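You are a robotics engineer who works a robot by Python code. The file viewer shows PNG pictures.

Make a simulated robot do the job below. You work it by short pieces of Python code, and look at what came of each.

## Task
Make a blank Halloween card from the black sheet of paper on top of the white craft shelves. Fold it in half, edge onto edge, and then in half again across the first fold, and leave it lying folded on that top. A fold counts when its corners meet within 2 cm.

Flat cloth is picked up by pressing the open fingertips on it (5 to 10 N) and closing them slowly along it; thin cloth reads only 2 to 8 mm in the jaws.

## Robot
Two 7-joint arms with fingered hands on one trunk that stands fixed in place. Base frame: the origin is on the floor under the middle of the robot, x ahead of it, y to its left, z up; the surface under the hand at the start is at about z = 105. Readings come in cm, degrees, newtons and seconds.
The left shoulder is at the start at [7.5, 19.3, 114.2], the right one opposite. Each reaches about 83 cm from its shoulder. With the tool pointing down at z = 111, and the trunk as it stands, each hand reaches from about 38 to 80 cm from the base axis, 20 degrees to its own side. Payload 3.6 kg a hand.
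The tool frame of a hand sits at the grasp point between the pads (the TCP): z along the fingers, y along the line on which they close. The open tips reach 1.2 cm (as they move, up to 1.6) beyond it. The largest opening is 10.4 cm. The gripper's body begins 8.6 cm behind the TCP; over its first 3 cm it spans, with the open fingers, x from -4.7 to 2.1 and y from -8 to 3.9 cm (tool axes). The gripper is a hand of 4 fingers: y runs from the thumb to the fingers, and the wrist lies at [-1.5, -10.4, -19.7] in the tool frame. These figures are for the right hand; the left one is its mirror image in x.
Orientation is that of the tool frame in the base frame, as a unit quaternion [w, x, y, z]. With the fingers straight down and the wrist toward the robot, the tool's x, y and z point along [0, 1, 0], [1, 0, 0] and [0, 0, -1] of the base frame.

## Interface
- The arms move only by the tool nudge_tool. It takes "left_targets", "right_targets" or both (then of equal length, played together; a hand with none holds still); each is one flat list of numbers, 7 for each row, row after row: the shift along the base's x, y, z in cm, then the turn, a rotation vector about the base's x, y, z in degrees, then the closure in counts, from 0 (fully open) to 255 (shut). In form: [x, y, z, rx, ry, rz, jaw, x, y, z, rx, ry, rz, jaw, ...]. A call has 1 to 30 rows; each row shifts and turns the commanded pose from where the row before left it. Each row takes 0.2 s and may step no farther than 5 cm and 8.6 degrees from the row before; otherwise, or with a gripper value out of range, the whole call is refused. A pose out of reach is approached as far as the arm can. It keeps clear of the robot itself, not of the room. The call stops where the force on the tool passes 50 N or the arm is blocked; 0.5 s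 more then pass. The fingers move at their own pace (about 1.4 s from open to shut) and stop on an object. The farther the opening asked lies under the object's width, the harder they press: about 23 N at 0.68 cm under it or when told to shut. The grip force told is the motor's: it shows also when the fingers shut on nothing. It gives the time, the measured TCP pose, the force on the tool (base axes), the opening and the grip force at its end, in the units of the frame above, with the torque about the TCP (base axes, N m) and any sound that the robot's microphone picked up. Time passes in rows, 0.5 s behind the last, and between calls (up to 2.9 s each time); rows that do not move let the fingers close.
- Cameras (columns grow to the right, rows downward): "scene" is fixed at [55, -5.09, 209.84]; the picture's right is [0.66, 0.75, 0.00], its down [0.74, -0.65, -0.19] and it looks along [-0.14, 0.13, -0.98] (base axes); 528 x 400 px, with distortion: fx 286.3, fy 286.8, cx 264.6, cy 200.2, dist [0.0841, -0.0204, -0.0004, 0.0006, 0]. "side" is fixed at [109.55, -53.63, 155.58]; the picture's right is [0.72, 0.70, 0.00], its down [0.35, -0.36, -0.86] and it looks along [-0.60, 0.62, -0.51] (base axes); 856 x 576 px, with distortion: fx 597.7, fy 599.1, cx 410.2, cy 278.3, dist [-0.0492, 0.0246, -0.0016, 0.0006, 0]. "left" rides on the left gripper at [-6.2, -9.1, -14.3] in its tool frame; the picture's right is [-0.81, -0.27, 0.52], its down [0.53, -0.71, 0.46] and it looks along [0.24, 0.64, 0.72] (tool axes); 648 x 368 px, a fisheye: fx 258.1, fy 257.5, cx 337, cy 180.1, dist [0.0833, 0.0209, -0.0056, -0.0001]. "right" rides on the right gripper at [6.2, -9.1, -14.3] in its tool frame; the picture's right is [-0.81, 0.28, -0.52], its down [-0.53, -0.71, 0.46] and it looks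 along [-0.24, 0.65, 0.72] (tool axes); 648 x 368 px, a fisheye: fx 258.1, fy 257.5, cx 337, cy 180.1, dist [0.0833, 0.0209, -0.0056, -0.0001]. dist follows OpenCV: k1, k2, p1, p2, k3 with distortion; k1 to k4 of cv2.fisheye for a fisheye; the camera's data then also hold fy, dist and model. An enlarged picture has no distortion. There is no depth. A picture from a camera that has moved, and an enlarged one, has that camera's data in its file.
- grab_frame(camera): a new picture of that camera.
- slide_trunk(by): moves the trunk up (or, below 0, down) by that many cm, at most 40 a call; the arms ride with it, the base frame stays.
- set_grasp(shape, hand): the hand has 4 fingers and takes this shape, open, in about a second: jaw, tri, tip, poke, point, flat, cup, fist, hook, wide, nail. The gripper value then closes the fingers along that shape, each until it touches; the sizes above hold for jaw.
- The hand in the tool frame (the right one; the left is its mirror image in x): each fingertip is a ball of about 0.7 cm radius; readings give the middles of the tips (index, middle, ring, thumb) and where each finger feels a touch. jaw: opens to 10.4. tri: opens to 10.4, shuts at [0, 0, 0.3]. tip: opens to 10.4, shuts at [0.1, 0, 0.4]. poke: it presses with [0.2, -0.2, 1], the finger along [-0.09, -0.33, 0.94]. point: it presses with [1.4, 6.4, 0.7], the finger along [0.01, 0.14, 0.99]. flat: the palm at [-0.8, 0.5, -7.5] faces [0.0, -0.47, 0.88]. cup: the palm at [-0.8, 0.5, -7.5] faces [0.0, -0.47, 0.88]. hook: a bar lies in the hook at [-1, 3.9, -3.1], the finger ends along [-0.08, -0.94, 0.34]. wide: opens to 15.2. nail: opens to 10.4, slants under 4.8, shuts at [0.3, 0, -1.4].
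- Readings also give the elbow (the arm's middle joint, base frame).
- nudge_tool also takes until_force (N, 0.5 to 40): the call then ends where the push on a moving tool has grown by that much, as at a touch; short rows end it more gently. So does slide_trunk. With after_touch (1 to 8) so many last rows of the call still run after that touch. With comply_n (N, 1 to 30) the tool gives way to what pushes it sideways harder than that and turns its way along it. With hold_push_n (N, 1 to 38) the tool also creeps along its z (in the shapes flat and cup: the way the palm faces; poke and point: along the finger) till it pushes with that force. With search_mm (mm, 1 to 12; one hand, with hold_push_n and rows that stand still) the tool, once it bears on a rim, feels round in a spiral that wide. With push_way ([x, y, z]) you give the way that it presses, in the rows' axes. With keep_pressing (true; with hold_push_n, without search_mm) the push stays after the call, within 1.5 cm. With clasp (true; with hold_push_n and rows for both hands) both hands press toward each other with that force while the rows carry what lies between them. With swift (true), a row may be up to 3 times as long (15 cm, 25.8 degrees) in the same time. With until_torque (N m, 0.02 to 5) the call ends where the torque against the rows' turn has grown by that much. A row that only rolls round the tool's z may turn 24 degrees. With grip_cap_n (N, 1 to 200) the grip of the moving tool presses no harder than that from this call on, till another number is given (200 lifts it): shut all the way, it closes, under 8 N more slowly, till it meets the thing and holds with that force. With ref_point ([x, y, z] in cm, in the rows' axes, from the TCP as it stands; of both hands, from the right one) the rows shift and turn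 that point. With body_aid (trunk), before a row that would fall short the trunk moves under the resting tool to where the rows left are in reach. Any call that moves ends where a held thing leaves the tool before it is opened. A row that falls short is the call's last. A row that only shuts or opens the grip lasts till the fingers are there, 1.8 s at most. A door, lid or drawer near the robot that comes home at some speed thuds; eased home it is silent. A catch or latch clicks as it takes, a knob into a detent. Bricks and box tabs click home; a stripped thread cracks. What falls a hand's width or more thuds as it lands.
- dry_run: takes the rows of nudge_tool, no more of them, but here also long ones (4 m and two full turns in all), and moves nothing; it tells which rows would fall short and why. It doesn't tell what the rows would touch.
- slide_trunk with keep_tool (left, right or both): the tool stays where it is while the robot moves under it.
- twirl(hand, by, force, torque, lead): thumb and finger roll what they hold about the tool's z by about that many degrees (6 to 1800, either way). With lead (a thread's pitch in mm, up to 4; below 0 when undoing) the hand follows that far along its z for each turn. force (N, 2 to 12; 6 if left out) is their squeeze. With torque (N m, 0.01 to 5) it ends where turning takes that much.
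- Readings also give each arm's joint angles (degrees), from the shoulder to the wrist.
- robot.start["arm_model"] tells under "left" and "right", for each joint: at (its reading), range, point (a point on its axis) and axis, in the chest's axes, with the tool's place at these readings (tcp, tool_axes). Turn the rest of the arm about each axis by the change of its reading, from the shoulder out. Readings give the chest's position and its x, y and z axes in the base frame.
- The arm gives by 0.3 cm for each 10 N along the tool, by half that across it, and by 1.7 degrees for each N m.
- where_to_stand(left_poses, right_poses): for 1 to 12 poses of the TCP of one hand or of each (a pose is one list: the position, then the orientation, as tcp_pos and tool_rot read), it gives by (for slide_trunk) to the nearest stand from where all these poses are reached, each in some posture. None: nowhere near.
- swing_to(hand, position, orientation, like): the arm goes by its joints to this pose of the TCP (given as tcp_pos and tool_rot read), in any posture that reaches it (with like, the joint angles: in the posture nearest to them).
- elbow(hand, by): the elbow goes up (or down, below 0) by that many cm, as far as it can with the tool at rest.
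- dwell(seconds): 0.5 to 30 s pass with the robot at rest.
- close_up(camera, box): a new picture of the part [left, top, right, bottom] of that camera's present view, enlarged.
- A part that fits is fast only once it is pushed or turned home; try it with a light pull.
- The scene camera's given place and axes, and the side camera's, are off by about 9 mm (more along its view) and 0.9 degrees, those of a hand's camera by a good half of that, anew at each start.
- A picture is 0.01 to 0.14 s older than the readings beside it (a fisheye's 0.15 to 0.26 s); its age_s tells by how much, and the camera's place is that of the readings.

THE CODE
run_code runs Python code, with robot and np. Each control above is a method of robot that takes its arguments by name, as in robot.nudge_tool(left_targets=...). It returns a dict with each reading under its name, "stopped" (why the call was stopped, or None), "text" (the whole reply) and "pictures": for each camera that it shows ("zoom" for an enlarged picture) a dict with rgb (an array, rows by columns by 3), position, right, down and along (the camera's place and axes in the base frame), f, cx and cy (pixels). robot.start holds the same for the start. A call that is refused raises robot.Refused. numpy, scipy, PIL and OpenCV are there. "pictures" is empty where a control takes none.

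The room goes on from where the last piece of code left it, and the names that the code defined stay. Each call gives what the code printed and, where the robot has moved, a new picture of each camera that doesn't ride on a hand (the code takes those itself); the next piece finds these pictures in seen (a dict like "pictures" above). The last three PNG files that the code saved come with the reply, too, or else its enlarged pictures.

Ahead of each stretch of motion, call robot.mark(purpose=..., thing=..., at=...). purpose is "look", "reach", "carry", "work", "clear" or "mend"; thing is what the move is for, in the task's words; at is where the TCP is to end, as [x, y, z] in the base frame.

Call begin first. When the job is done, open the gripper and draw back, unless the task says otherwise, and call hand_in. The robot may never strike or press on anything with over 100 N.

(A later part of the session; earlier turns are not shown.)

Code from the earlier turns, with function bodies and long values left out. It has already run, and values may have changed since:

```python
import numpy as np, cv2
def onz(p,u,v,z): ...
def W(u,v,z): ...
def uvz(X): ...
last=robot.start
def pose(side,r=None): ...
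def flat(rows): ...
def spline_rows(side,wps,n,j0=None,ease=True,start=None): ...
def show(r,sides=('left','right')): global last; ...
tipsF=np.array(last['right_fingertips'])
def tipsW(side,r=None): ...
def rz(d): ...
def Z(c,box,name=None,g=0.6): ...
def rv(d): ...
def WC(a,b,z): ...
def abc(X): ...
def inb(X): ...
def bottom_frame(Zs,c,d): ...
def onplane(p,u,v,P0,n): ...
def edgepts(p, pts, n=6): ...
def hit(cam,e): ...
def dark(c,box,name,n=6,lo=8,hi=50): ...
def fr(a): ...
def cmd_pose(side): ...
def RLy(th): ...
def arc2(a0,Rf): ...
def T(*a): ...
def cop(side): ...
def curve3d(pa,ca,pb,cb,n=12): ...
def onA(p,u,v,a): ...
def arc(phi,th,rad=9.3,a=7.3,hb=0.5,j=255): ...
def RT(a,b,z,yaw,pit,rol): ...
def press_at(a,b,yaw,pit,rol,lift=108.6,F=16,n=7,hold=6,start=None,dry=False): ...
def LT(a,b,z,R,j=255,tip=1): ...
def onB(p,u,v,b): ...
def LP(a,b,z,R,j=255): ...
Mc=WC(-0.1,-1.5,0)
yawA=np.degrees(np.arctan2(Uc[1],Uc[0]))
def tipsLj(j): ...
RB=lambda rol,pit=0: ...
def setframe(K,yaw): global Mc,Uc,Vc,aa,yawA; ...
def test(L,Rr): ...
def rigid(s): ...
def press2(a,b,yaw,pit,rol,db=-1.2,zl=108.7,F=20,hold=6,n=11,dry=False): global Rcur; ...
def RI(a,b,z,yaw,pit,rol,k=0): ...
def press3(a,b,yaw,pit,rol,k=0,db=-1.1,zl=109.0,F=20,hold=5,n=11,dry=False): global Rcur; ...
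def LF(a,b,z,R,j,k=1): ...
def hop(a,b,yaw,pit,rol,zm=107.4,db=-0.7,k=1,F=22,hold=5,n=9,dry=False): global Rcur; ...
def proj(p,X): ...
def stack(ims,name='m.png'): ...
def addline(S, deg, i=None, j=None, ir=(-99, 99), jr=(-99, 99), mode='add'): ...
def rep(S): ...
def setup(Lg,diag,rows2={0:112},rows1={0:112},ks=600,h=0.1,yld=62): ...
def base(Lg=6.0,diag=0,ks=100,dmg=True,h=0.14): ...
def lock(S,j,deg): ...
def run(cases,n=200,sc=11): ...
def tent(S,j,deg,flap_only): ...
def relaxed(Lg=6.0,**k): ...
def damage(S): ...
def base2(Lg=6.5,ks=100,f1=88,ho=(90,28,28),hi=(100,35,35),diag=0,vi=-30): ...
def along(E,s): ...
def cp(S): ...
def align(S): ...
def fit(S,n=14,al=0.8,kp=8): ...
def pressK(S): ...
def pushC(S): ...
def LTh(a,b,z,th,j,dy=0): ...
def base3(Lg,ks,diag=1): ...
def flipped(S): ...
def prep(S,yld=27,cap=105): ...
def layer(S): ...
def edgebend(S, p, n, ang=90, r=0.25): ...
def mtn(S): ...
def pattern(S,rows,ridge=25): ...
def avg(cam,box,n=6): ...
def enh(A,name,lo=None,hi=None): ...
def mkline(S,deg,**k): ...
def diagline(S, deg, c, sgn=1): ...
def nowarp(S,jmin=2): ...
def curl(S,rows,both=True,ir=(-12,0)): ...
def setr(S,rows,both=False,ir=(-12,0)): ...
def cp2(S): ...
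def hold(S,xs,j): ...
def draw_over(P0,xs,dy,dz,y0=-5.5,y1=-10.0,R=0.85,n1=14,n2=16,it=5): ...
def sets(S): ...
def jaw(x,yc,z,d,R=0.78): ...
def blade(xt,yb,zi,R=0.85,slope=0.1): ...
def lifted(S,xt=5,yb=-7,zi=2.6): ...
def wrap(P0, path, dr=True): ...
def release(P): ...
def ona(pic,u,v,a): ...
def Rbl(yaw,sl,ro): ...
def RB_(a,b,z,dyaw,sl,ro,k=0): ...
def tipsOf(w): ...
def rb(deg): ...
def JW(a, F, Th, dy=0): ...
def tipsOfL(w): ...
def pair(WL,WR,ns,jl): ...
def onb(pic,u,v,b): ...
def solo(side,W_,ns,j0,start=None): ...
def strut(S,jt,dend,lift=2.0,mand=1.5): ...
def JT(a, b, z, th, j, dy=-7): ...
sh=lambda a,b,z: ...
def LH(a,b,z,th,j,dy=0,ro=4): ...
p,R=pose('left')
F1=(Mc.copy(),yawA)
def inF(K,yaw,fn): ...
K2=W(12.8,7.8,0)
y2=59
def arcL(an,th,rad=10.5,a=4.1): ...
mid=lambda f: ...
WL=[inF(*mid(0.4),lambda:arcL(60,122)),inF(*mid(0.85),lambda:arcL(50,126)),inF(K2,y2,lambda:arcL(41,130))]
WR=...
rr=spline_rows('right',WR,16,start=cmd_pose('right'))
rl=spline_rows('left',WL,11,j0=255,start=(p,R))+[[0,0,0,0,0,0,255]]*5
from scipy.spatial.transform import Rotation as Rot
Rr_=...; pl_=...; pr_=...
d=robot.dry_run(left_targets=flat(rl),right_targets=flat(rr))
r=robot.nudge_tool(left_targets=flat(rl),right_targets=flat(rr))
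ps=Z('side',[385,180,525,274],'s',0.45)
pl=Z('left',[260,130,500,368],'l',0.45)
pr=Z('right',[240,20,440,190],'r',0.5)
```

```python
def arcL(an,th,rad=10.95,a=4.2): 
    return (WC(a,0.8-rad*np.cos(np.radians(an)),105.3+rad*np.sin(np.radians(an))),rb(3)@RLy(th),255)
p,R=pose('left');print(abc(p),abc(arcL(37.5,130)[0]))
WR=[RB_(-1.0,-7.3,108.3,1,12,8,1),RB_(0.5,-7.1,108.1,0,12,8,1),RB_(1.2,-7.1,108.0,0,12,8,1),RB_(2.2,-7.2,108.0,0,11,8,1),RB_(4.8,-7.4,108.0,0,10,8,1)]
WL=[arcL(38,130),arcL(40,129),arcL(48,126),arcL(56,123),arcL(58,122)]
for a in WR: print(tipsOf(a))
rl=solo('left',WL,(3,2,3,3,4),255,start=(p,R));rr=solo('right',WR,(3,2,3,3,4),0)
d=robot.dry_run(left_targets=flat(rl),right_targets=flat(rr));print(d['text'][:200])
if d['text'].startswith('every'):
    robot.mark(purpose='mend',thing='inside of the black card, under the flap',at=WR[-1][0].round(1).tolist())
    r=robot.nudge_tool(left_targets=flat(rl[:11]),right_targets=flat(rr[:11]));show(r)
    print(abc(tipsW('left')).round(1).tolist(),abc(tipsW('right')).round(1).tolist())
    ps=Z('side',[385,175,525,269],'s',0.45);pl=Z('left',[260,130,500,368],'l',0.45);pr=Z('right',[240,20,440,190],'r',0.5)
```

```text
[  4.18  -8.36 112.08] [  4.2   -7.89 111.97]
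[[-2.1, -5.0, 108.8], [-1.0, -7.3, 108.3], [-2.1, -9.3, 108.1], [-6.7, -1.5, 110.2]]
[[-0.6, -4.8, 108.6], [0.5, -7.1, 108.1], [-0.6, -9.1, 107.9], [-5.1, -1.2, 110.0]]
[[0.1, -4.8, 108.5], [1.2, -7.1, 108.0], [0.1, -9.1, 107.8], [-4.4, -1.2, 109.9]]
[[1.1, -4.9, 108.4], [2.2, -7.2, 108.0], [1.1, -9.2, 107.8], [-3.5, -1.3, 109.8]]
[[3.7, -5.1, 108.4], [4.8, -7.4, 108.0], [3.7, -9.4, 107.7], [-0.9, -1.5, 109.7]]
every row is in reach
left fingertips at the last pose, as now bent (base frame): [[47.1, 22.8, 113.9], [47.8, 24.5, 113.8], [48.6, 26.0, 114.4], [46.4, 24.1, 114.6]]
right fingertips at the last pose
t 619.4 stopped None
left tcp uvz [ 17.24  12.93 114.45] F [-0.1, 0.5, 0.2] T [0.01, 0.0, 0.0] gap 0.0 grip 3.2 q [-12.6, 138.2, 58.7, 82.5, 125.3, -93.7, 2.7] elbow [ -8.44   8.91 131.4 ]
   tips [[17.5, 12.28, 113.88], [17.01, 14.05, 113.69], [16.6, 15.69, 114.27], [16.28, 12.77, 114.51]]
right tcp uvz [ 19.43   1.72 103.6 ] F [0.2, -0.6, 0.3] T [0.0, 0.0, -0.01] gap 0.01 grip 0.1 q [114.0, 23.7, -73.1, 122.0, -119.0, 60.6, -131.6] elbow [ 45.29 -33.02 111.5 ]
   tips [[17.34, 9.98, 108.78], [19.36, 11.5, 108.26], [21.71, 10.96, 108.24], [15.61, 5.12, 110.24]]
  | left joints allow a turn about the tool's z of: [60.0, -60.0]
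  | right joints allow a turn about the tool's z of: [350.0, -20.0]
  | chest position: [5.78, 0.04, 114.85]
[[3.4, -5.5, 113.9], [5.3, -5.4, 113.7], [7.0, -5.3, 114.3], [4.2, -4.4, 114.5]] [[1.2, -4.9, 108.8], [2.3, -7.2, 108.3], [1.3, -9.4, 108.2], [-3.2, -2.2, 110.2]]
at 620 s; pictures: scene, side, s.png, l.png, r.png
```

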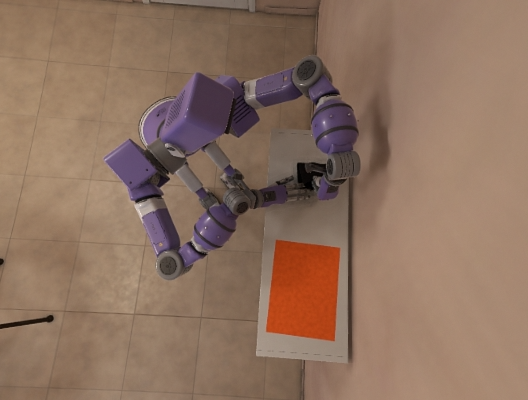

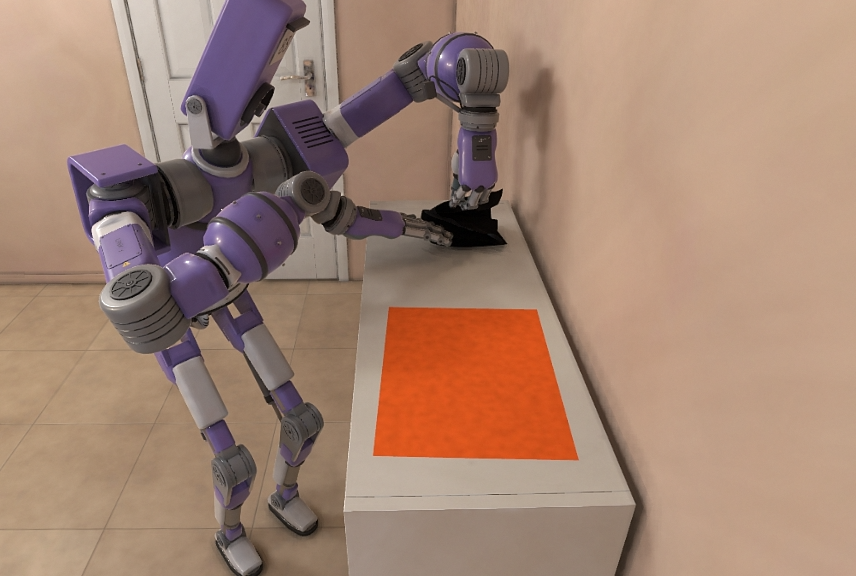

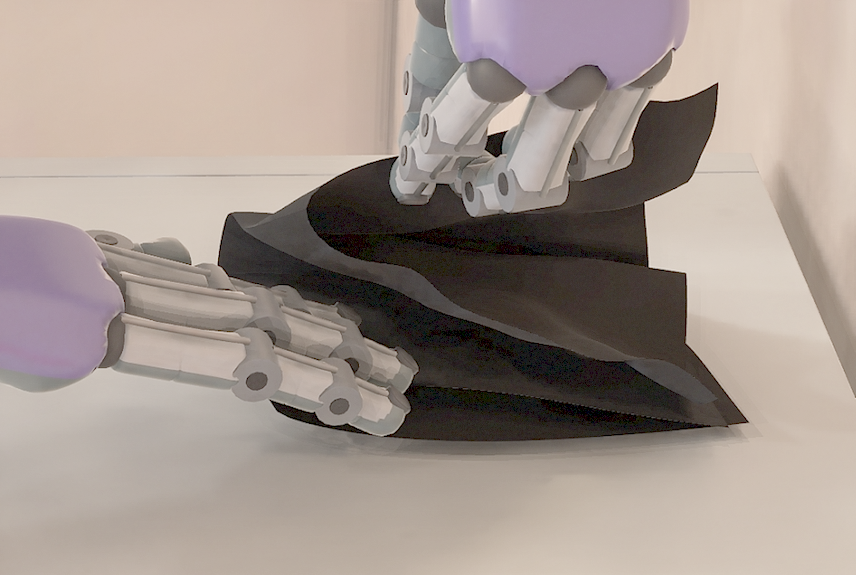

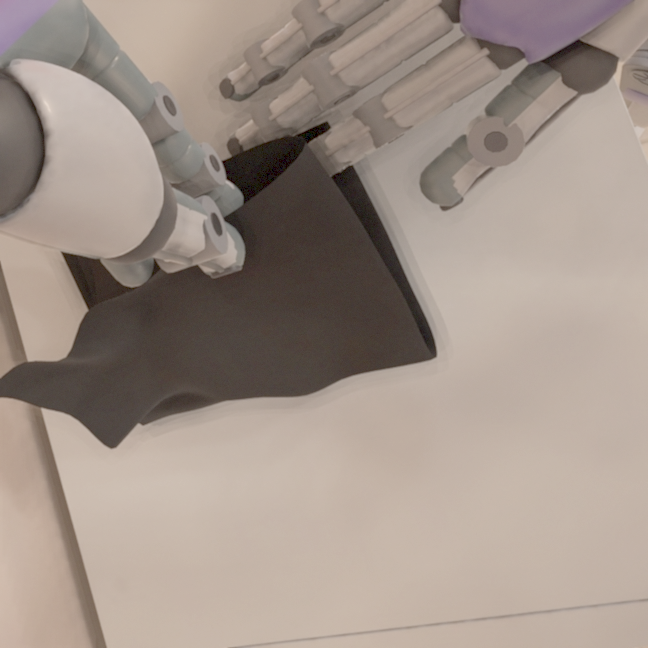

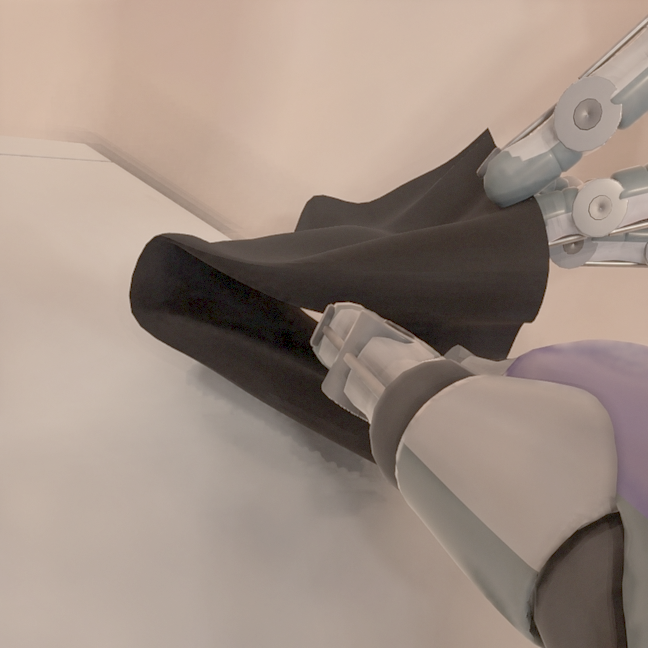

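```python
print('M2',T((ps,307,208),(pl,305,141)),'M1',T((ps,270,402),(pl,327,122)))
print('K',T((pl,437,355),(pr,130,295),(ps,220,255)),'Ho',[abc(onz(pl,141,424,z)).round(1).tolist() for z in (105.5,106.2)])
print('flap crease',curve3d(pl,[(305,141),(345,200),(385,265),(415,325),(432,358)],ps,[(307,208),(303,240),(280,245),(250,232),(232,213)],6).round(1))
print('flap crease R',[ona(pr,u,v,-0.4) for u,v in ((163,235),(210,265),(260,295),(310,312))],'base',[ona(pr,u,v,-0.4) for u,v in ((130,295),(145,330),(240,385),(372,462))])
print('B edge',curve3d(pl,[(305,141),(270,142),(228,160)],ps,[(307,208),(322,242),(350,257),(410,268),(470,310)],5).round(1))
for nm,uv in dict(D=(749,422),A=(730,427)).items(): print(nm,abc(onz(ps,*uv,105.1)).round(1))
```

```text
M2 ([-0.1, -5.8, 113.2], [0.04, 0.04]) M1 ([-1.2, -6.0, 107.2], [0.03, 0.03])
K ([0.2, 3.7, 107.5], [0.45, 0.45, 0.08]) Ho [[14.4, 1.7, 105.5], [14.0, 1.5, 106.2]]
flap crease [[ -0.2  -5.8 112.7   0. ]
 [ -0.1  -4.  111.3   0. ]
 [ -0.1  -2.2 110.6   0. ]
 [ -0.   -0.3 110.    0. ]
 [  0.2   1.7 109.5   0. ]
 [  0.4   3.6 109.    0. ]]
flap crease R [[-0.4, 2.9, 109.4], [-0.4, 1.6, 109.3], [-0.4, 0.1, 109.3], [-0.4, -1.2, 109.5]] base [[-0.4, 3.2, 107.6], [-0.4, 2.5, 106.9], [-0.4, -0.4, 106.8], [-0.4, -4.8, 106.6]]
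B edge [[ -0.1  -5.8 113.2   0. ]
 [  0.5  -6.2 112.1   0. ]
 [  1.1  -6.5 111.8   0. ]
 [  1.9  -6.6 111.6   0. ]
 [  2.7  -6.7 111.4   0. ]]
D [ 13.8  -7.2 105.1]
A [ 13.1  -7.4 105.1]
at 620 s; pictures: none, as the robot has not moved
```

```python
p,R=pose('left');a0=abc(p)[0]
WR=[RB_(2.6,-4.5,108.7,-3,11,2,0),RB_(3.1,-3.6,108.7,-5,10,0,0),RB_(3.2,-2.6,108.6,-6,10,0,0)]
WL=[(WC(a0,-5.3,114.3),rb(3)@RLy(123),255),(WC(a0,-5.4,113.9),rb(3)@rz(-2)@RLy(126),255),(WC(a0,-5.7,113.2),rb(3)@rz(-4)@RLy(129),255)]
for a in WR: print(tipsOf(a))
rl=solo('left',WL,(3,3,3),255,start=(p,R));rr=solo('right',WR,(3,3,3),0)
d=robot.dry_run(left_targets=flat(rl),right_targets=flat(rr));print(d['text'][:200])
if d['text'].startswith('every'):
    robot.mark(purpose='mend',thing='inside of the black card, under the flap',at=WR[-1][0].round(1).tolist())
    r=robot.nudge_tool(left_targets=flat(rl),right_targets=flat(rr));show(r)
    print(abc(tipsW('left')).round(1).tolist(),abc(tipsW('right')).round(1).tolist())
    ps=Z('side',[385,175,525,269],'s',0.45);pl=Z('left',[260,130,500,368],'l',0.45);pr=Z('right',[240,20,440,190],'r',0.5)
```

```text
[[2.6, -4.5, 108.7], [3.6, -6.8, 108.5], [2.5, -8.8, 108.5], [-1.9, -0.6, 109.6]]
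[[3.1, -3.6, 108.7], [4.1, -6.0, 108.6], [2.8, -7.9, 108.6], [-1.3, 0.5, 109.4]]
[[3.2, -2.6, 108.6], [4.1, -5.0, 108.5], [2.9, -6.9, 108.5], [-1.1, 1.6, 109.3]]
every row is in reach
left fingertips at the last pose, as now bent (base frame): [[47.4, 22.6, 112.5], [48.3, 24.2, 112.4], [49.3, 25.6, 112.9], [47.0, 23.8, 113.3]]
right fingertips at the last pose
t 621.6 stopped None
left tcp uvz [ 17.48  12.77 113.12] F [-0.3, 0.4, 0.2] T [0.0, 0.01, -0.02] gap 0.0 grip 3.4 q [-15.8, 141.9, 58.1, 79.1, 126.0, -96.8, -1.9] elbow [ -6.52   8.87 130.79]
   tips [[17.64, 12.09, 112.55], [17.26, 13.89, 112.36], [17.02, 15.57, 112.92], [16.52, 12.68, 113.27]]
right tcp uvz [ 16.49   3.34 103.61] F [-0.2, -0.1, 0.4] T [0.0, -0.02, 0.01] gap 0.01 grip 0.1 q [117.2, 14.3, -76.6, 123.2, -131.8, 71.1, -120.5] elbow [ 42.84 -28.42 112.58]
   tips [[14.48, 11.56, 108.87], [16.68, 12.9, 108.69], [18.95, 12.13, 108.95], [12.14, 6.84, 109.86]]
  | left joints allow a turn about the tool's z of: [40.0, -60.0]
  | right joints allow a turn about the tool's z of: [310.0, -30.0]
  | chest position: [5.79, 0.02, 114.85]
[[3.2, -5.6, 112.5], [5.1, -5.6, 112.4], [6.8, -5.7, 112.9], [4.0, -4.6, 113.3]] [[3.3, -2.4, 108.9], [4.2, -4.8, 108.7], [3.0, -6.9, 108.9], [-0.8, 0.8, 109.9]]
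at 622 s; pictures: scene, side, s.png, l.png, r.png
```

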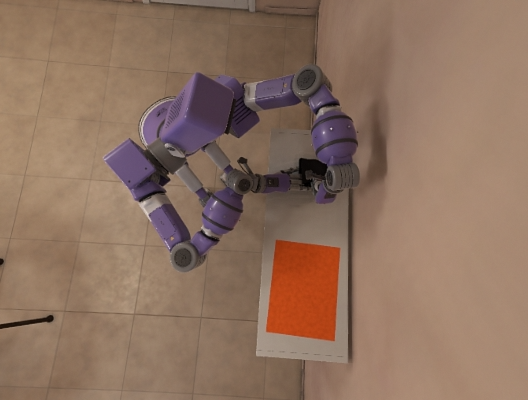

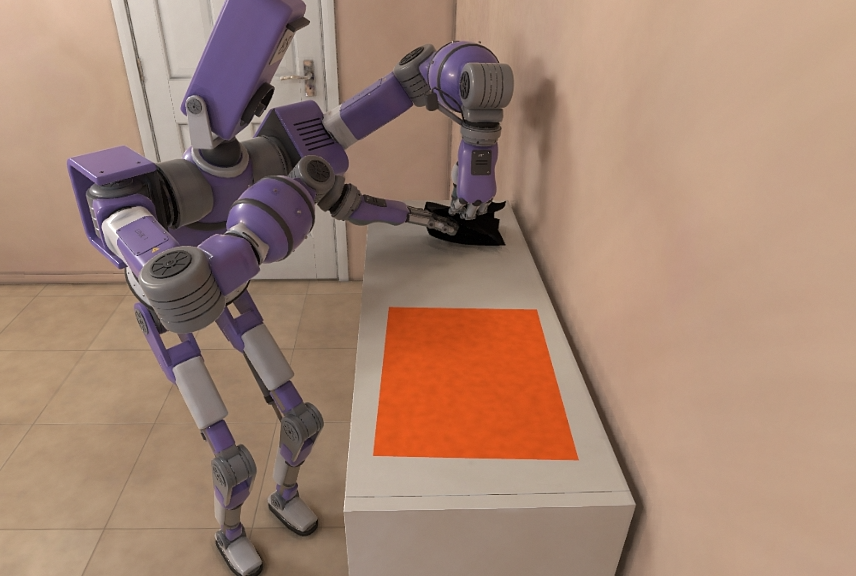

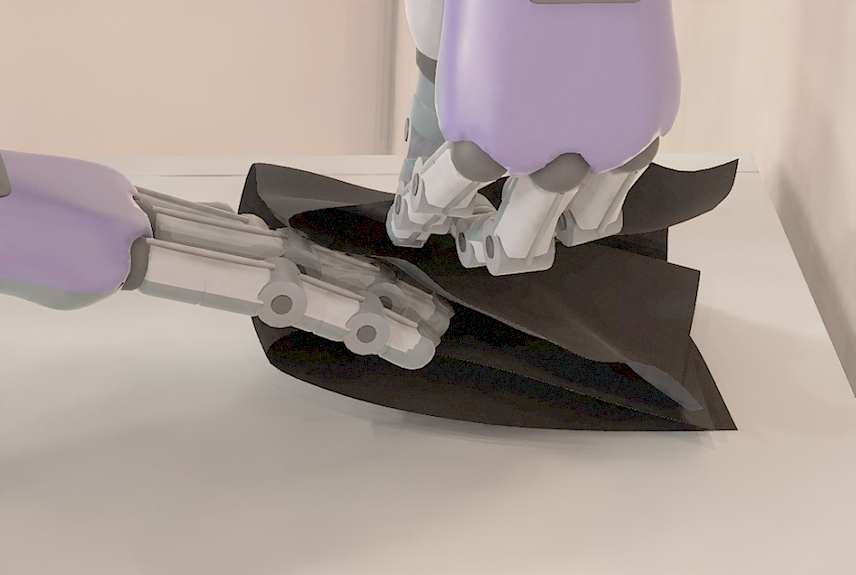

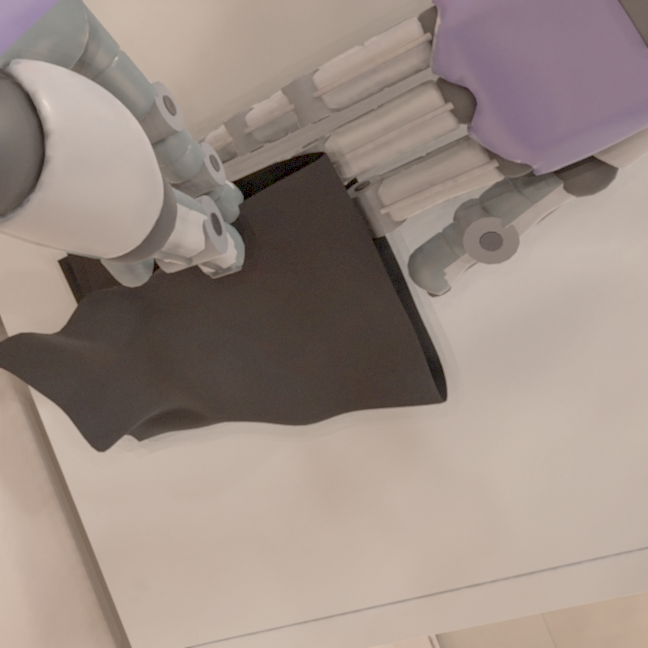

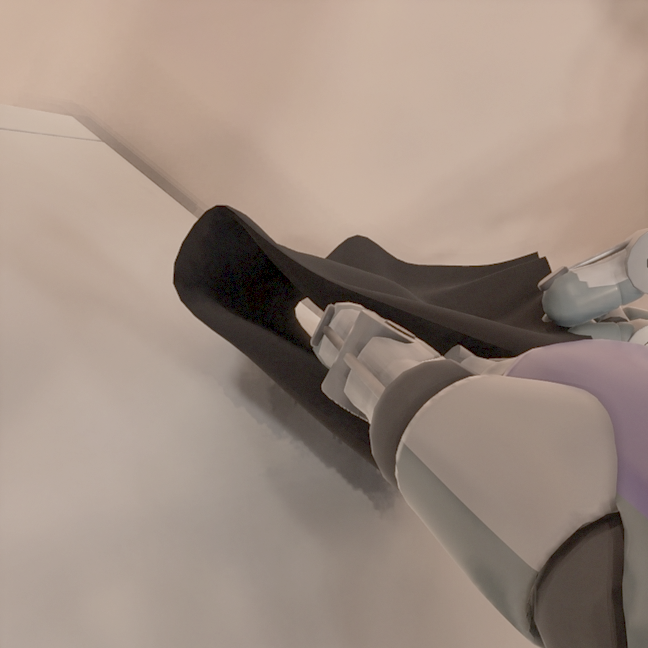

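```python
print('M2',T((ps,287,222),(pl,324,153)),'M1',T((ps,266,355),(pl,357,180)))
print('K',T((pl,447,400),(pr,174,283),(ps,240,200)),'Ktop',T((ps,256,163),(pr,220,205),(pl,440,402)),'Ho',[abc(onz(pl,139,441,z)).round(1).tolist() for z in (105.5,106.2)])
print('flap crease R',[ona(pr,u,v,0.0) for u,v in ((220,205),(250,238),(280,275),(305,298))],'base',[ona(pr,u,v,-0.4) for u,v in ((174,283),(190,310),(280,385),(372,465))])
print('flap crease L',[abc(onz(pl,u,v,111.2)).round(1).tolist() for u,v in ((324,153),(350,200),(378,250),(410,320),(440,402))])
for nm,uv in dict(A=(738,430),D=(710,429)).items(): print(nm,abc(onz(ps,*uv,105.1)).round(1))
```

```text
M2 ([-0.5, -5.0, 112.5], [0.07, 0.07]) M1 ([-0.6, -2.7, 107.1], [0.25, 0.25])
K ([1.3, 5.3, 108.5], [0.51, 0.63, 0.16]) Ktop ([1.6, 4.8, 110.1], [0.04, 0.02, 0.03]) Ho [[15.0, 1.9, 105.5], [14.6, 1.7, 106.2]]
flap crease R [[-0.0, 4.8, 110.5], [-0.0, 3.9, 110.3], [-0.0, 2.9, 110.0], [0.0, 2.1, 109.9]] base [[-0.4, 4.8, 108.6], [-0.4, 4.2, 108.3], [-0.4, 1.5, 108.0], [-0.4, -1.6, 107.6]]
flap crease L [[-0.5, -4.8, 111.2], [-0.3, -3.0, 111.2], [-0.0, -1.1, 111.2], [0.6, 1.4, 111.2], [1.4, 4.1, 111.2]]
A [ 13.2  -7.6 105.1]
D [ 12.5  -7.3 105.1]
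at 622 s; pictures: none, as the robot has not moved
```

```python
WR=[RB_(3.3,-2.2,108.9,-8,10,-10,0),RB_(3.6,-0.8,108.9,-11,11,-13,0),RB_(3.9,0.6,108.8,-13,11,-12,0)]
for a in WR: print(tipsOf(a))
rr=solo('right',WR,(2,3,3),0)
nx=solo('right',[RB_(3.9,-0.6,109.8,-13,11,45,0),RB_(3.9,0.0,110.6,-13,11,90,0)],(8,6),0,start=WR[-1][:2])
d=robot.dry_run(right_targets=flat(rr));print(d['text'][:300])
d2=robot.dry_run(right_targets=flat(rr+nx));print(d2['text'][:300])
```

```text
[[3.3, -2.2, 108.9], [4.2, -4.6, 109.2], [3.0, -6.5, 109.6], [-1.0, 2.0, 109.0]]
[[3.6, -0.8, 108.9], [4.4, -3.2, 109.3], [3.1, -5.0, 109.8], [-0.5, 3.6, 108.9]]
[[3.9, 0.6, 108.8], [4.6, -1.8, 109.1], [3.2, -3.6, 109.6], [0.0, 5.2, 108.9]]
every row is in reach
right fingertips at the last pose, as now bent (base frame): [[42.3, 26.6, 109.0], [44.8, 25.9, 109.3], [45.7, 23.8, 110.0], [37.1, 25.2, 109.5]]
every row is in reach
right fingertips at the last pose, as now bent (base frame): [[43.1, 26.1, 110.6], [43.6, 26.5, 108.1], [42.7, 25.5, 106.2], [40.4, 23.1, 114.2]]
at 622 s; pictures: scene, side
```

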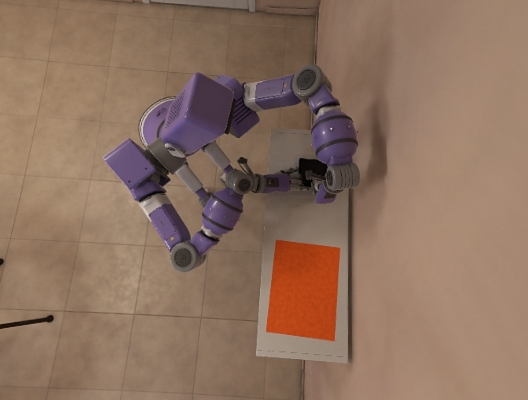

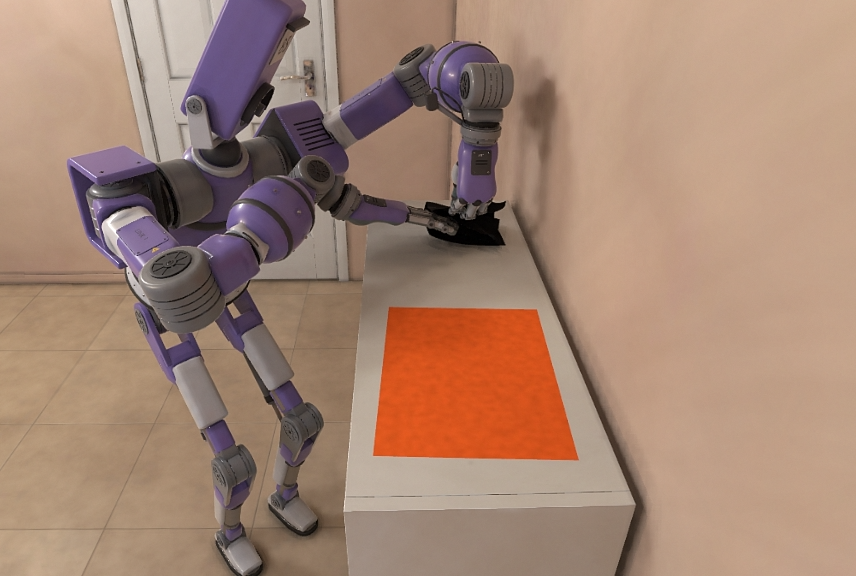

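```python
robot.mark(purpose='mend',thing='inside of the black card, under the flap',at=WR[-1][0].round(1).tolist())
r=robot.nudge_tool(right_targets=flat(rr));show(r)
print(abc(tipsW('left')).round(1).tolist(),abc(tipsW('right')).round(1).tolist())
ps=Z('side',[385,175,525,269],'s',0.45);pl=Z('left',[260,130,500,368],'l',0.45);pr=Z('right',[240,20,440,190],'r',0.5)
```

```text
t 623.6 stopped None
left tcp uvz [ 17.46  12.79 113.13] F [0.2, -0.5, 0.5] T [0.0, -0.02, 0.01] gap 0.0 grip 3.1 q [-15.8, 141.9, 58.1, 79.2, 126.0, -96.8, -1.8] elbow [ -6.52   8.87 130.79]
   tips [[17.61, 12.11, 112.56], [17.23, 13.91, 112.37], [16.99, 15.58, 112.93], [16.5, 12.7, 113.28]]
right tcp uvz [ 13.62   3.2  104.29] F [0.6, -0.6, -0.3] T [0.0, -0.01, 0.0] gap 0.01 grip 0.0 q [124.7, 2.6, -80.3, 122.3, -134.6, 85.9, -114.6] elbow [ 38.7  -23.24 116.85]
   tips [[11.23, 11.67, 108.97], [13.52, 12.83, 109.24], [15.62, 11.91, 109.97], [8.37, 7.16, 109.48]]
  | right joints allow a turn about the tool's z of: [80.0, -40.0]
  | chest position: [5.78, 0.05, 114.85]
[[3.2, -5.6, 112.6], [5.1, -5.6, 112.4], [6.8, -5.7, 112.9], [4.0, -4.6, 113.3]] [[4.1, 0.8, 109.0], [4.8, -1.7, 109.2], [3.4, -3.6, 110.0], [0.3, 4.5, 109.5]]
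at 624 s; pictures: scene, side, s.png, l.png, r.png
```

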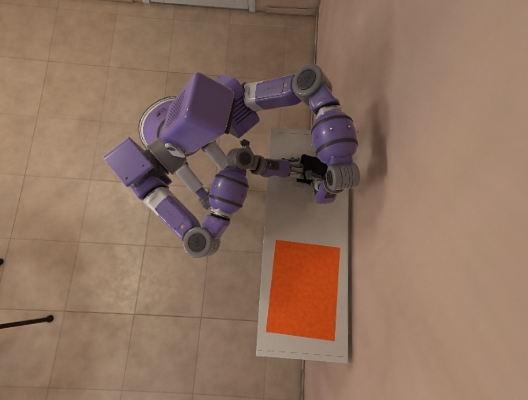

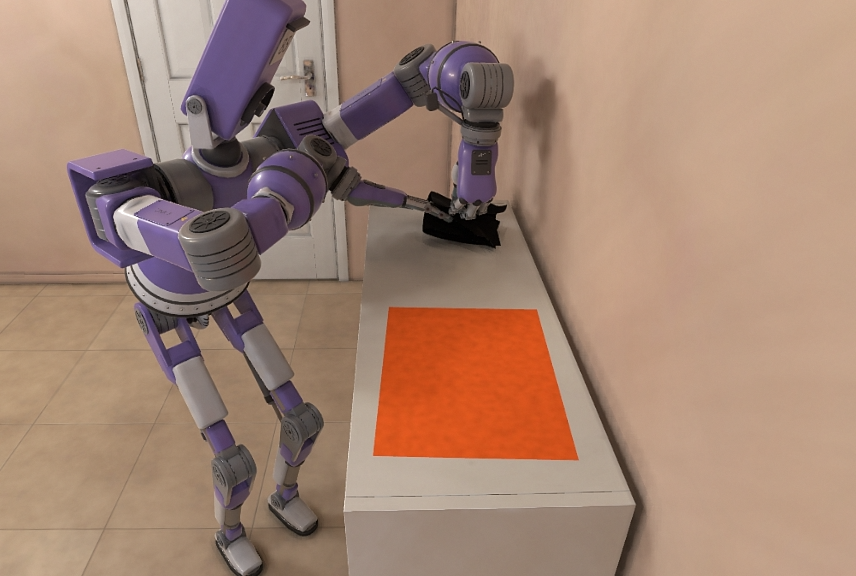

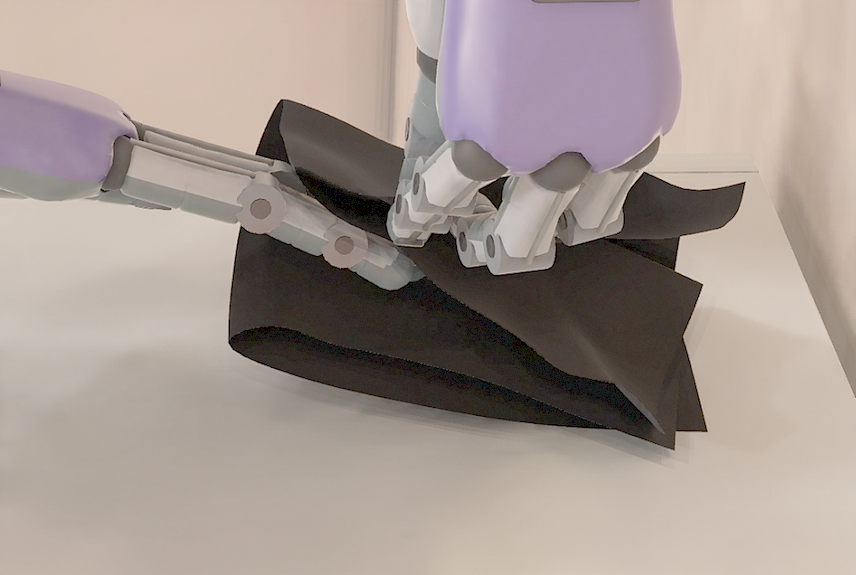

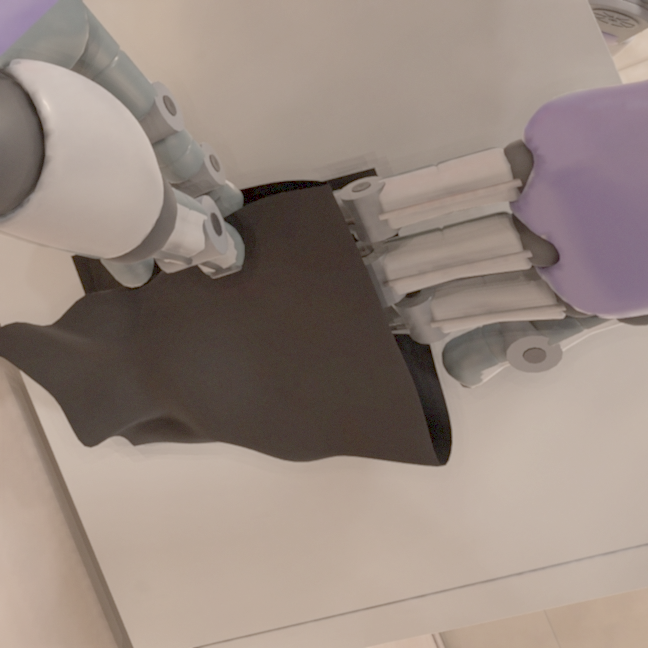

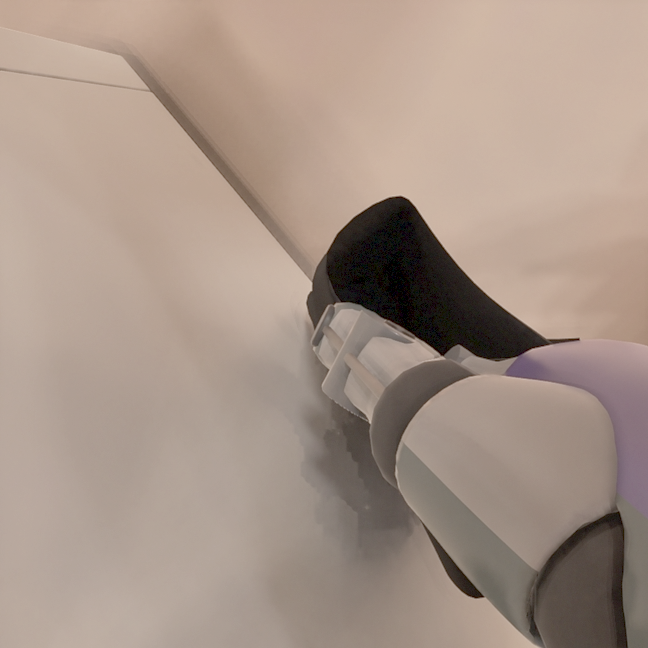

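```python
print('M2',T((ps,293,170),(pl,327,184)),'M1',T((ps,229,343),(pl,375,169)))
print('Ktop',T((ps,282,100),(pr,404,197),(pl,441,465)),'Ho',[abc(onz(pl,131,440,z)).round(1).tolist() for z in (105.5,106.2,107)])
print('flap crease L',[abc(onz(pl,u,v,112)).round(1).tolist() for u,v in ((327,184),(360,255),(395,335),(420,400),(438,464))])
print('crease',curve3d(pl,[(327,184),(360,255),(395,335),(420,400),(438,464)],ps,[(300,180),(293,168),(285,150),(279,125),(282,100)],6).round(1))
for nm,uv in dict(A=(675,449),D=(707,431)).items(): print(nm,abc(onz(ps,*uv,105.1)).round(1))
for t_ in tipsW('right'): print(abc(t_).round(1),np.round(proj(pl,t_)),np.round(proj(ps,t_)))
```

```text
M2 ([-0.1, -4.3, 113.8], [0.03, 0.03]) M1 ([-1.5, -2.7, 107.6], [0.07, 0.07])
Ktop ([2.6, 5.4, 112.1], [0.19, 0.2, 0.07]) Ho [[15.4, 1.7, 105.5], [14.9, 1.5, 106.2], [14.4, 1.2, 107.0]]
flap crease L [[-0.0, -4.0, 112.0], [0.5, -1.5, 112.0], [1.2, 1.2, 112.0], [1.8, 3.3, 112.0], [2.6, 5.3, 112.0]]
crease [[ -0.1  -4.3 114.    0. ]
 [  0.3  -2.5 113.6   0. ]
 [  0.7  -0.7 113.3   0. ]
 [  1.2   1.3 112.8   0. ]
 [  1.9   3.6 111.8   0. ]
 [  2.7   5.9 111.2   0. ]]
A [ 10.9  -8.3 105.1]
D [ 12.3  -7.4 105.1]
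[  4.1   0.8 109. ] [310. 332.] [369. 237.]
[  4.8  -1.7 109.2] [257. 291.] [416. 258.]
[  3.4  -3.6 110. ] [254. 238.] [395. 266.]
[  0.3   4.5 109.5] [461. 366.] [218. 189.]
at 624 s; pictures: none, as the robot has not moved
```

```python
p,R=pose('left');a0=abc(p)[0]
Rl=lambda th,dy=-4,ro=3: rb(ro)@rz(dy)@RLy(th)
WL=[(WC(a0,-5.8,113.2),Rl(128),190),(WC(a0,-6.0,113.8),Rl(122),130),(WC(a0,-4.8,116.2),Rl(110,-7,1),125),(WC(a0,-1.5,117.0),Rl(98,-10,0),135)]
pR,RR=cmd_pose('right')
WR=[(pR,RR,0),(pR,RR,0),RB_(3.9,0.5,108.5,-13,11,-6,0),RB_(3.9,0.4,108.2,-13,11,0,0)]
for a in WL: print(tipsOfL(a))
rl=solo('left',WL,(3,3,3,3),255,start=(p,R));rr=solo('right',WR,(3,3,3,3),0)
d=robot.dry_run(left_targets=flat(rl),right_targets=flat(rr));print(d['text'][:200])
if d['text'].startswith('every'):
    robot.mark(purpose='mend',thing='flap of the black card',at=WL[-1][0].round(1).tolist())
    r=robot.nudge_tool(left_targets=flat(rl),right_targets=flat(rr),grip_cap_n=8);show(r)
    print(abc(tipsW('left')).round(1).tolist(),abc(tipsW('right')).round(1).tolist())
    ps=Z('side',[385,175,525,269],'s',0.45);pl=Z('left',[260,130,500,368],'l',0.45);pr=Z('right',[240,20,440,190],'r',0.5)
```

```text
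[[3.2, -7.2, 111.8], [4.9, -7.2, 111.6], [6.5, -7.7, 111.8], [4.1, -4.0, 114.3]]
[[3.1, -8.5, 111.9], [4.8, -8.6, 111.7], [6.4, -9.0, 111.9], [4.2, -3.1, 115.4]]
[[2.9, -7.8, 114.8], [4.6, -7.9, 114.7], [6.3, -8.4, 115.0], [4.4, -1.5, 117.2]]
[[2.8, -4.4, 116.3], [4.5, -4.7, 116.2], [6.1, -5.2, 116.5], [4.5, 1.7, 117.3]]
every row is in reach
left fingertips at the last pose, as now bent (base frame): [[44.2, 24.6, 116.5], [45.3, 26.0, 116.4], [46.2, 27.5, 116.9], [43.7, 26.0, 116.6]]
right fingertips at the last pose
t 626.4 stopped None
left tcp uvz [ 13.52  12.18 117.1 ] F [-0.3, 0.5, 0.0] T [0.01, 0.0, -0.02] gap 4.91 grip 0.1 q [-3.4, 115.9, 65.3, 103.0, 119.8, -81.9, -1.6] elbow [-20.32   9.13 126.57]
   tips [[16.66, 11.71, 116.23], [16.56, 13.4, 116.19], [16.59, 14.99, 116.68], [10.27, 12.14, 117.35]]
right tcp uvz [ 12.52   3.31 103.39] F [0.1, 0.6, -0.1] T [-0.02, 0.02, -0.01] gap 0.01 grip 0.0 q [119.0, 4.9, -78.5, 123.5, -136.1, 82.2, -108.5] elbow [ 39.74 -24.27 113.97]
   tips [[11.45, 11.8, 108.5], [13.79, 12.88, 108.3], [15.96, 11.87, 108.58], [8.6, 7.38, 109.57]]
  | left joints allow a turn about the tool's z of: [80.0, -120.0]
  | right joints allow a turn about the tool's z of: [90.0, -40.0]
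  | chest position: [5.79, 0.01, 114.91]
[[3.0, -4.6, 116.2], [4.7, -4.8, 116.2], [6.3, -5.2, 116.7], [4.8, 1.6, 117.3]] [[4.2, 0.5, 108.5], [4.8, -2.0, 108.3], [3.3, -3.9, 108.6], [0.4, 4.2, 109.6]]
at 627 s; pictures: scene, side, s.png, l.png, r.png
```

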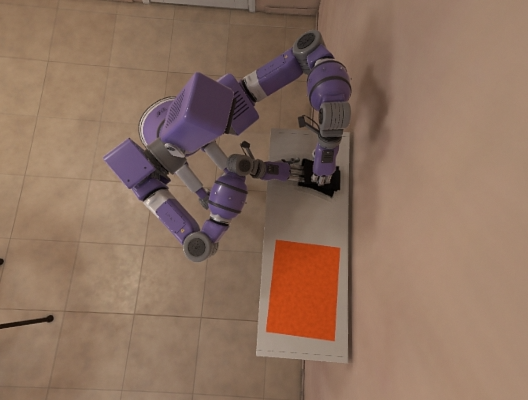

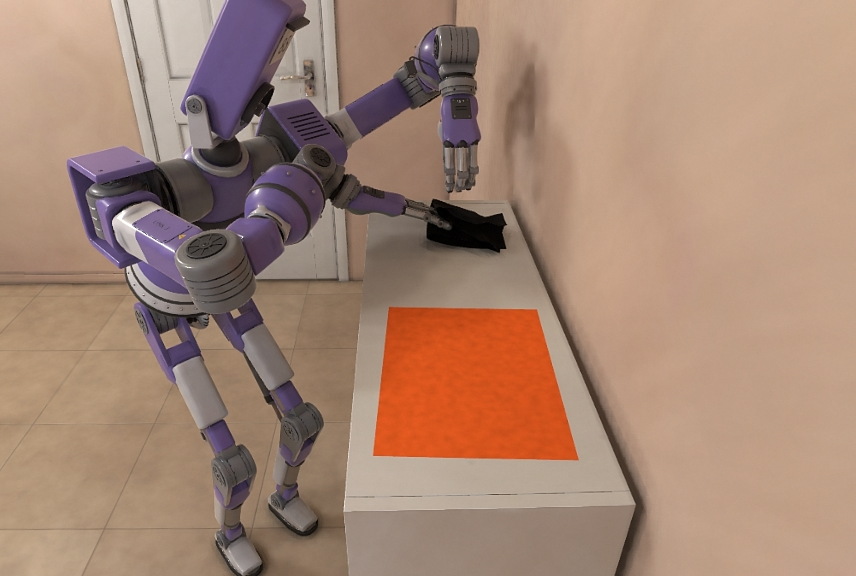

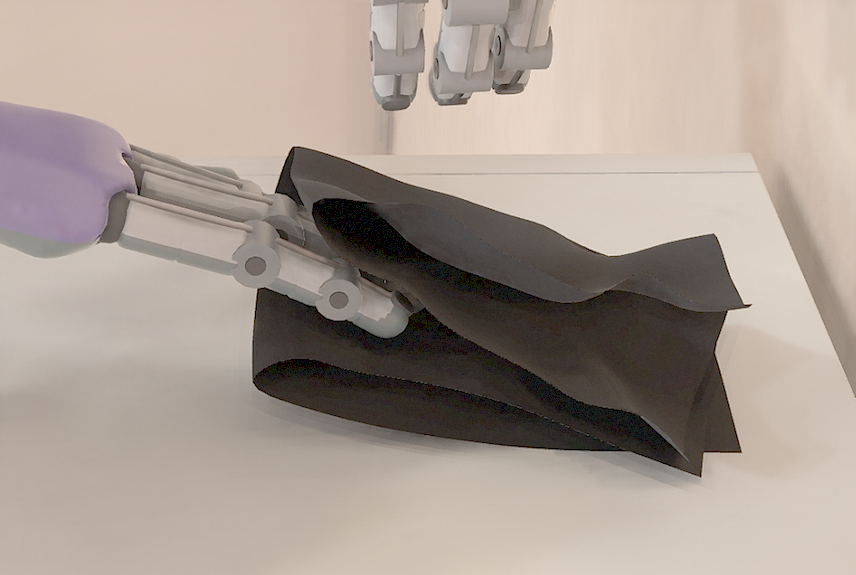

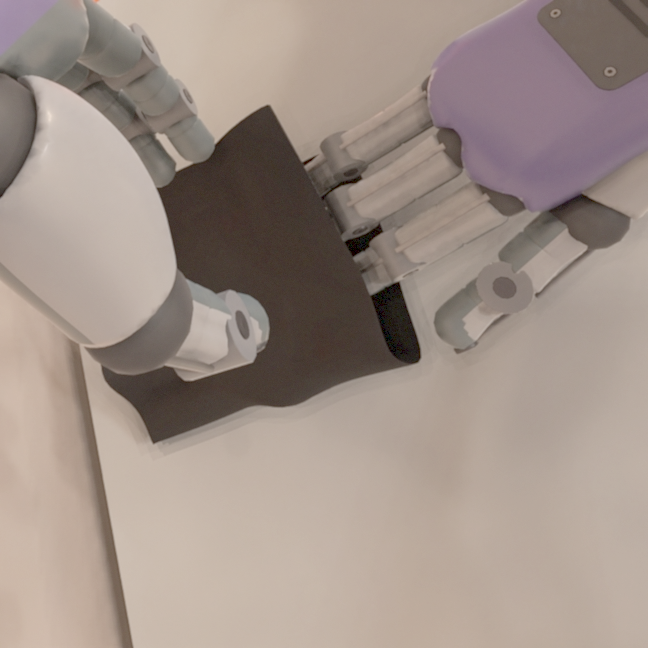

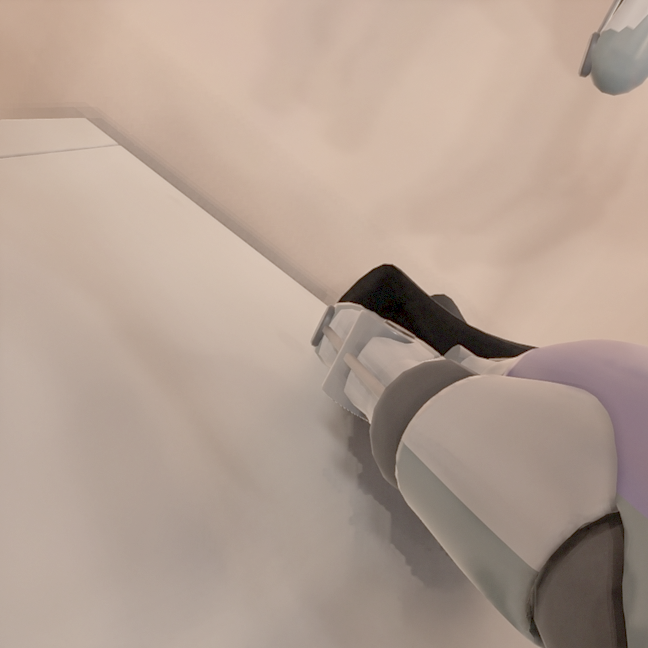

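```python
M2=T((ps,312,207),(pl,269,105));print('M2',M2,'M1',T((ps,252,380),(pl,372,222)),[abc(onz(ps,252,380,z)).round(1).tolist() for z in (106,106.5,107)])
print('Ktop',T((ps,295,147),(pr,388,265),(pl,408,362)),'Ho',[abc(onz(pl,154,442,z)).round(1).tolist() for z in (105.5,106.2,107)])
print('crease',curve3d(pl,[(269,105),(310,180),(355,262),(385,335),(400,360)],ps,[(312,207),(303,198),(293,185),(290,170),(295,147)],6).round(1))
print('hinge',curve3d(pl,[(415,362),(350,383),(290,405),(245,407),(154,442)],ps,[(295,147),(400,182),(540,222),(600,255)],5).round(1))
for nm,uv in dict(A=(702,476),D=(741,452),B=(690,460)).items(): print(nm,abc(onz(ps,*uv,105.1)).round(1))
print('ridge',T((ps,715,234),(pl,104,372)))
print(uvz(WC(0,0,0)),yawA)
```

```text
M2 ([0.1, -5.5, 113.1], [0.04, 0.04]) M1 ([-0.0, -1.3, 105.5], [0.27, 0.27]) [[-0.6, -2.2, 106.0], [-0.9, -3.1, 106.5], [-1.2, -4.1, 107.0]]
Ktop ([2.4, 4.1, 111.0], [0.31, 0.39, 0.49]) Ho [[15.6, 0.3, 105.5], [15.2, 0.5, 106.2], [14.7, 0.7, 107.0]]
crease [[  0.1  -5.4 113.1   0. ]
 [  0.5  -2.6 113.7   0. ]
 [  1.   -0.9 112.5   0. ]
 [  1.5   0.8 111.5   0. ]
 [  2.1   2.6 110.8   0. ]
 [  2.6   4.3 109.9   0. ]]
hinge [[  2.5   4.6 110.5   0.4]
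 [  4.6   4.  110.    0. ]
 [  7.5   3.1 109.    0. ]
 [ 10.8   1.7 107.9   0. ]
 [ 13.    1.1 107.8   1.1]]
A [ 11.  -10.1 105.1]
D [ 12.8  -9.  105.1]
B [ 11.1  -9.1 105.1]
ridge ([14.2, -2.7, 109.3], [0.01, 0.01])
[12.8  7.8  0. ] 59
at 627 s; pictures: none, as the robot has not moved
```

```python
setframe(WC(1.0,4.8,0),45.0);print(uvz(Mc))
t0=abc(tipsW('right'));print(t0.round(1).tolist(),abc(tipsW('left')).round(1).tolist())
a_,b_=t0[0,0]-0.1,t0[0,1]
WR=[RB_(a_,b_-0.1,108.4,1,14,18,0),RB_(a_+0.1,b_-0.4,109.2,2,17,45,0)]
for a in WR: print(tipsOf(a))
rr=solo('right',WR,(4,5),0)
d=robot.dry_run(right_targets=flat(rr));print(d['text'][:200])
if d['text'].startswith('every'):
    robot.mark(purpose='mend',thing='open the black card with the right fingers',at=WR[-1][0].round(1).tolist())
    r=robot.nudge_tool(right_targets=flat(rr));show(r,('right',))
    print(abc(tipsW('right')).round(1).tolist())
    ps=Z('side',[385,175,525,269],'s',0.45);pl=Z('left',[260,130,500,368],'l',0.45);pr=Z('right',[240,20,440,190],'r',0.5)
```

```text
[7.9  7.81 0.  ]
[[4.1, -3.4, 108.5], [5.3, -5.7, 108.3], [4.4, -7.9, 108.6], [-0.4, -0.7, 109.6]] [[4.3, -8.6, 116.2], [5.9, -8.4, 116.2], [7.5, -8.4, 116.7], [4.4, -2.2, 117.3]]
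[[4.0, -3.5, 108.4], [5.0, -5.7, 107.5], [3.9, -7.6, 107.0], [-0.4, -0.0, 110.6]]
[[4.1, -3.8, 109.2], [4.8, -5.4, 107.4], [3.5, -6.8, 106.2], [0.2, -1.2, 113.0]]
every row is in reach
right fingertips at the last pose, as now bent (base frame): [[43.1, 26.4, 109.4], [44.7, 25.8, 107.5], [44.9, 23.7, 106.3], [39.1, 24.9, 112.7]]
t 628.9 stopped None
right tcp uvz [  7.99   3.3  106.15] F [0.2, -0.3, 0.0] T [0.02, -0.03, 0.01] gap 0.01 grip 0.1 q [102.8, 6.6, -65.7, 122.9, -130.5, 73.7, -86.1] elbow [ 39.72 -25.88 105.64]
   tips [[11.89, 11.9, 109.32], [13.53, 12.51, 107.42], [15.16, 11.11, 106.26], [10.07, 8.13, 112.67]]
  | right joints allow a turn about the tool's z of: [140.0, -50.0]
  | chest position: [5.77, 0.04, 114.91]
[[4.3, -3.8, 109.3], [4.9, -5.4, 107.4], [3.6, -7.1, 106.3], [0.4, -2.2, 112.7]]
at 629 s; pictures: scene, side, s.png, l.png, r.png
```

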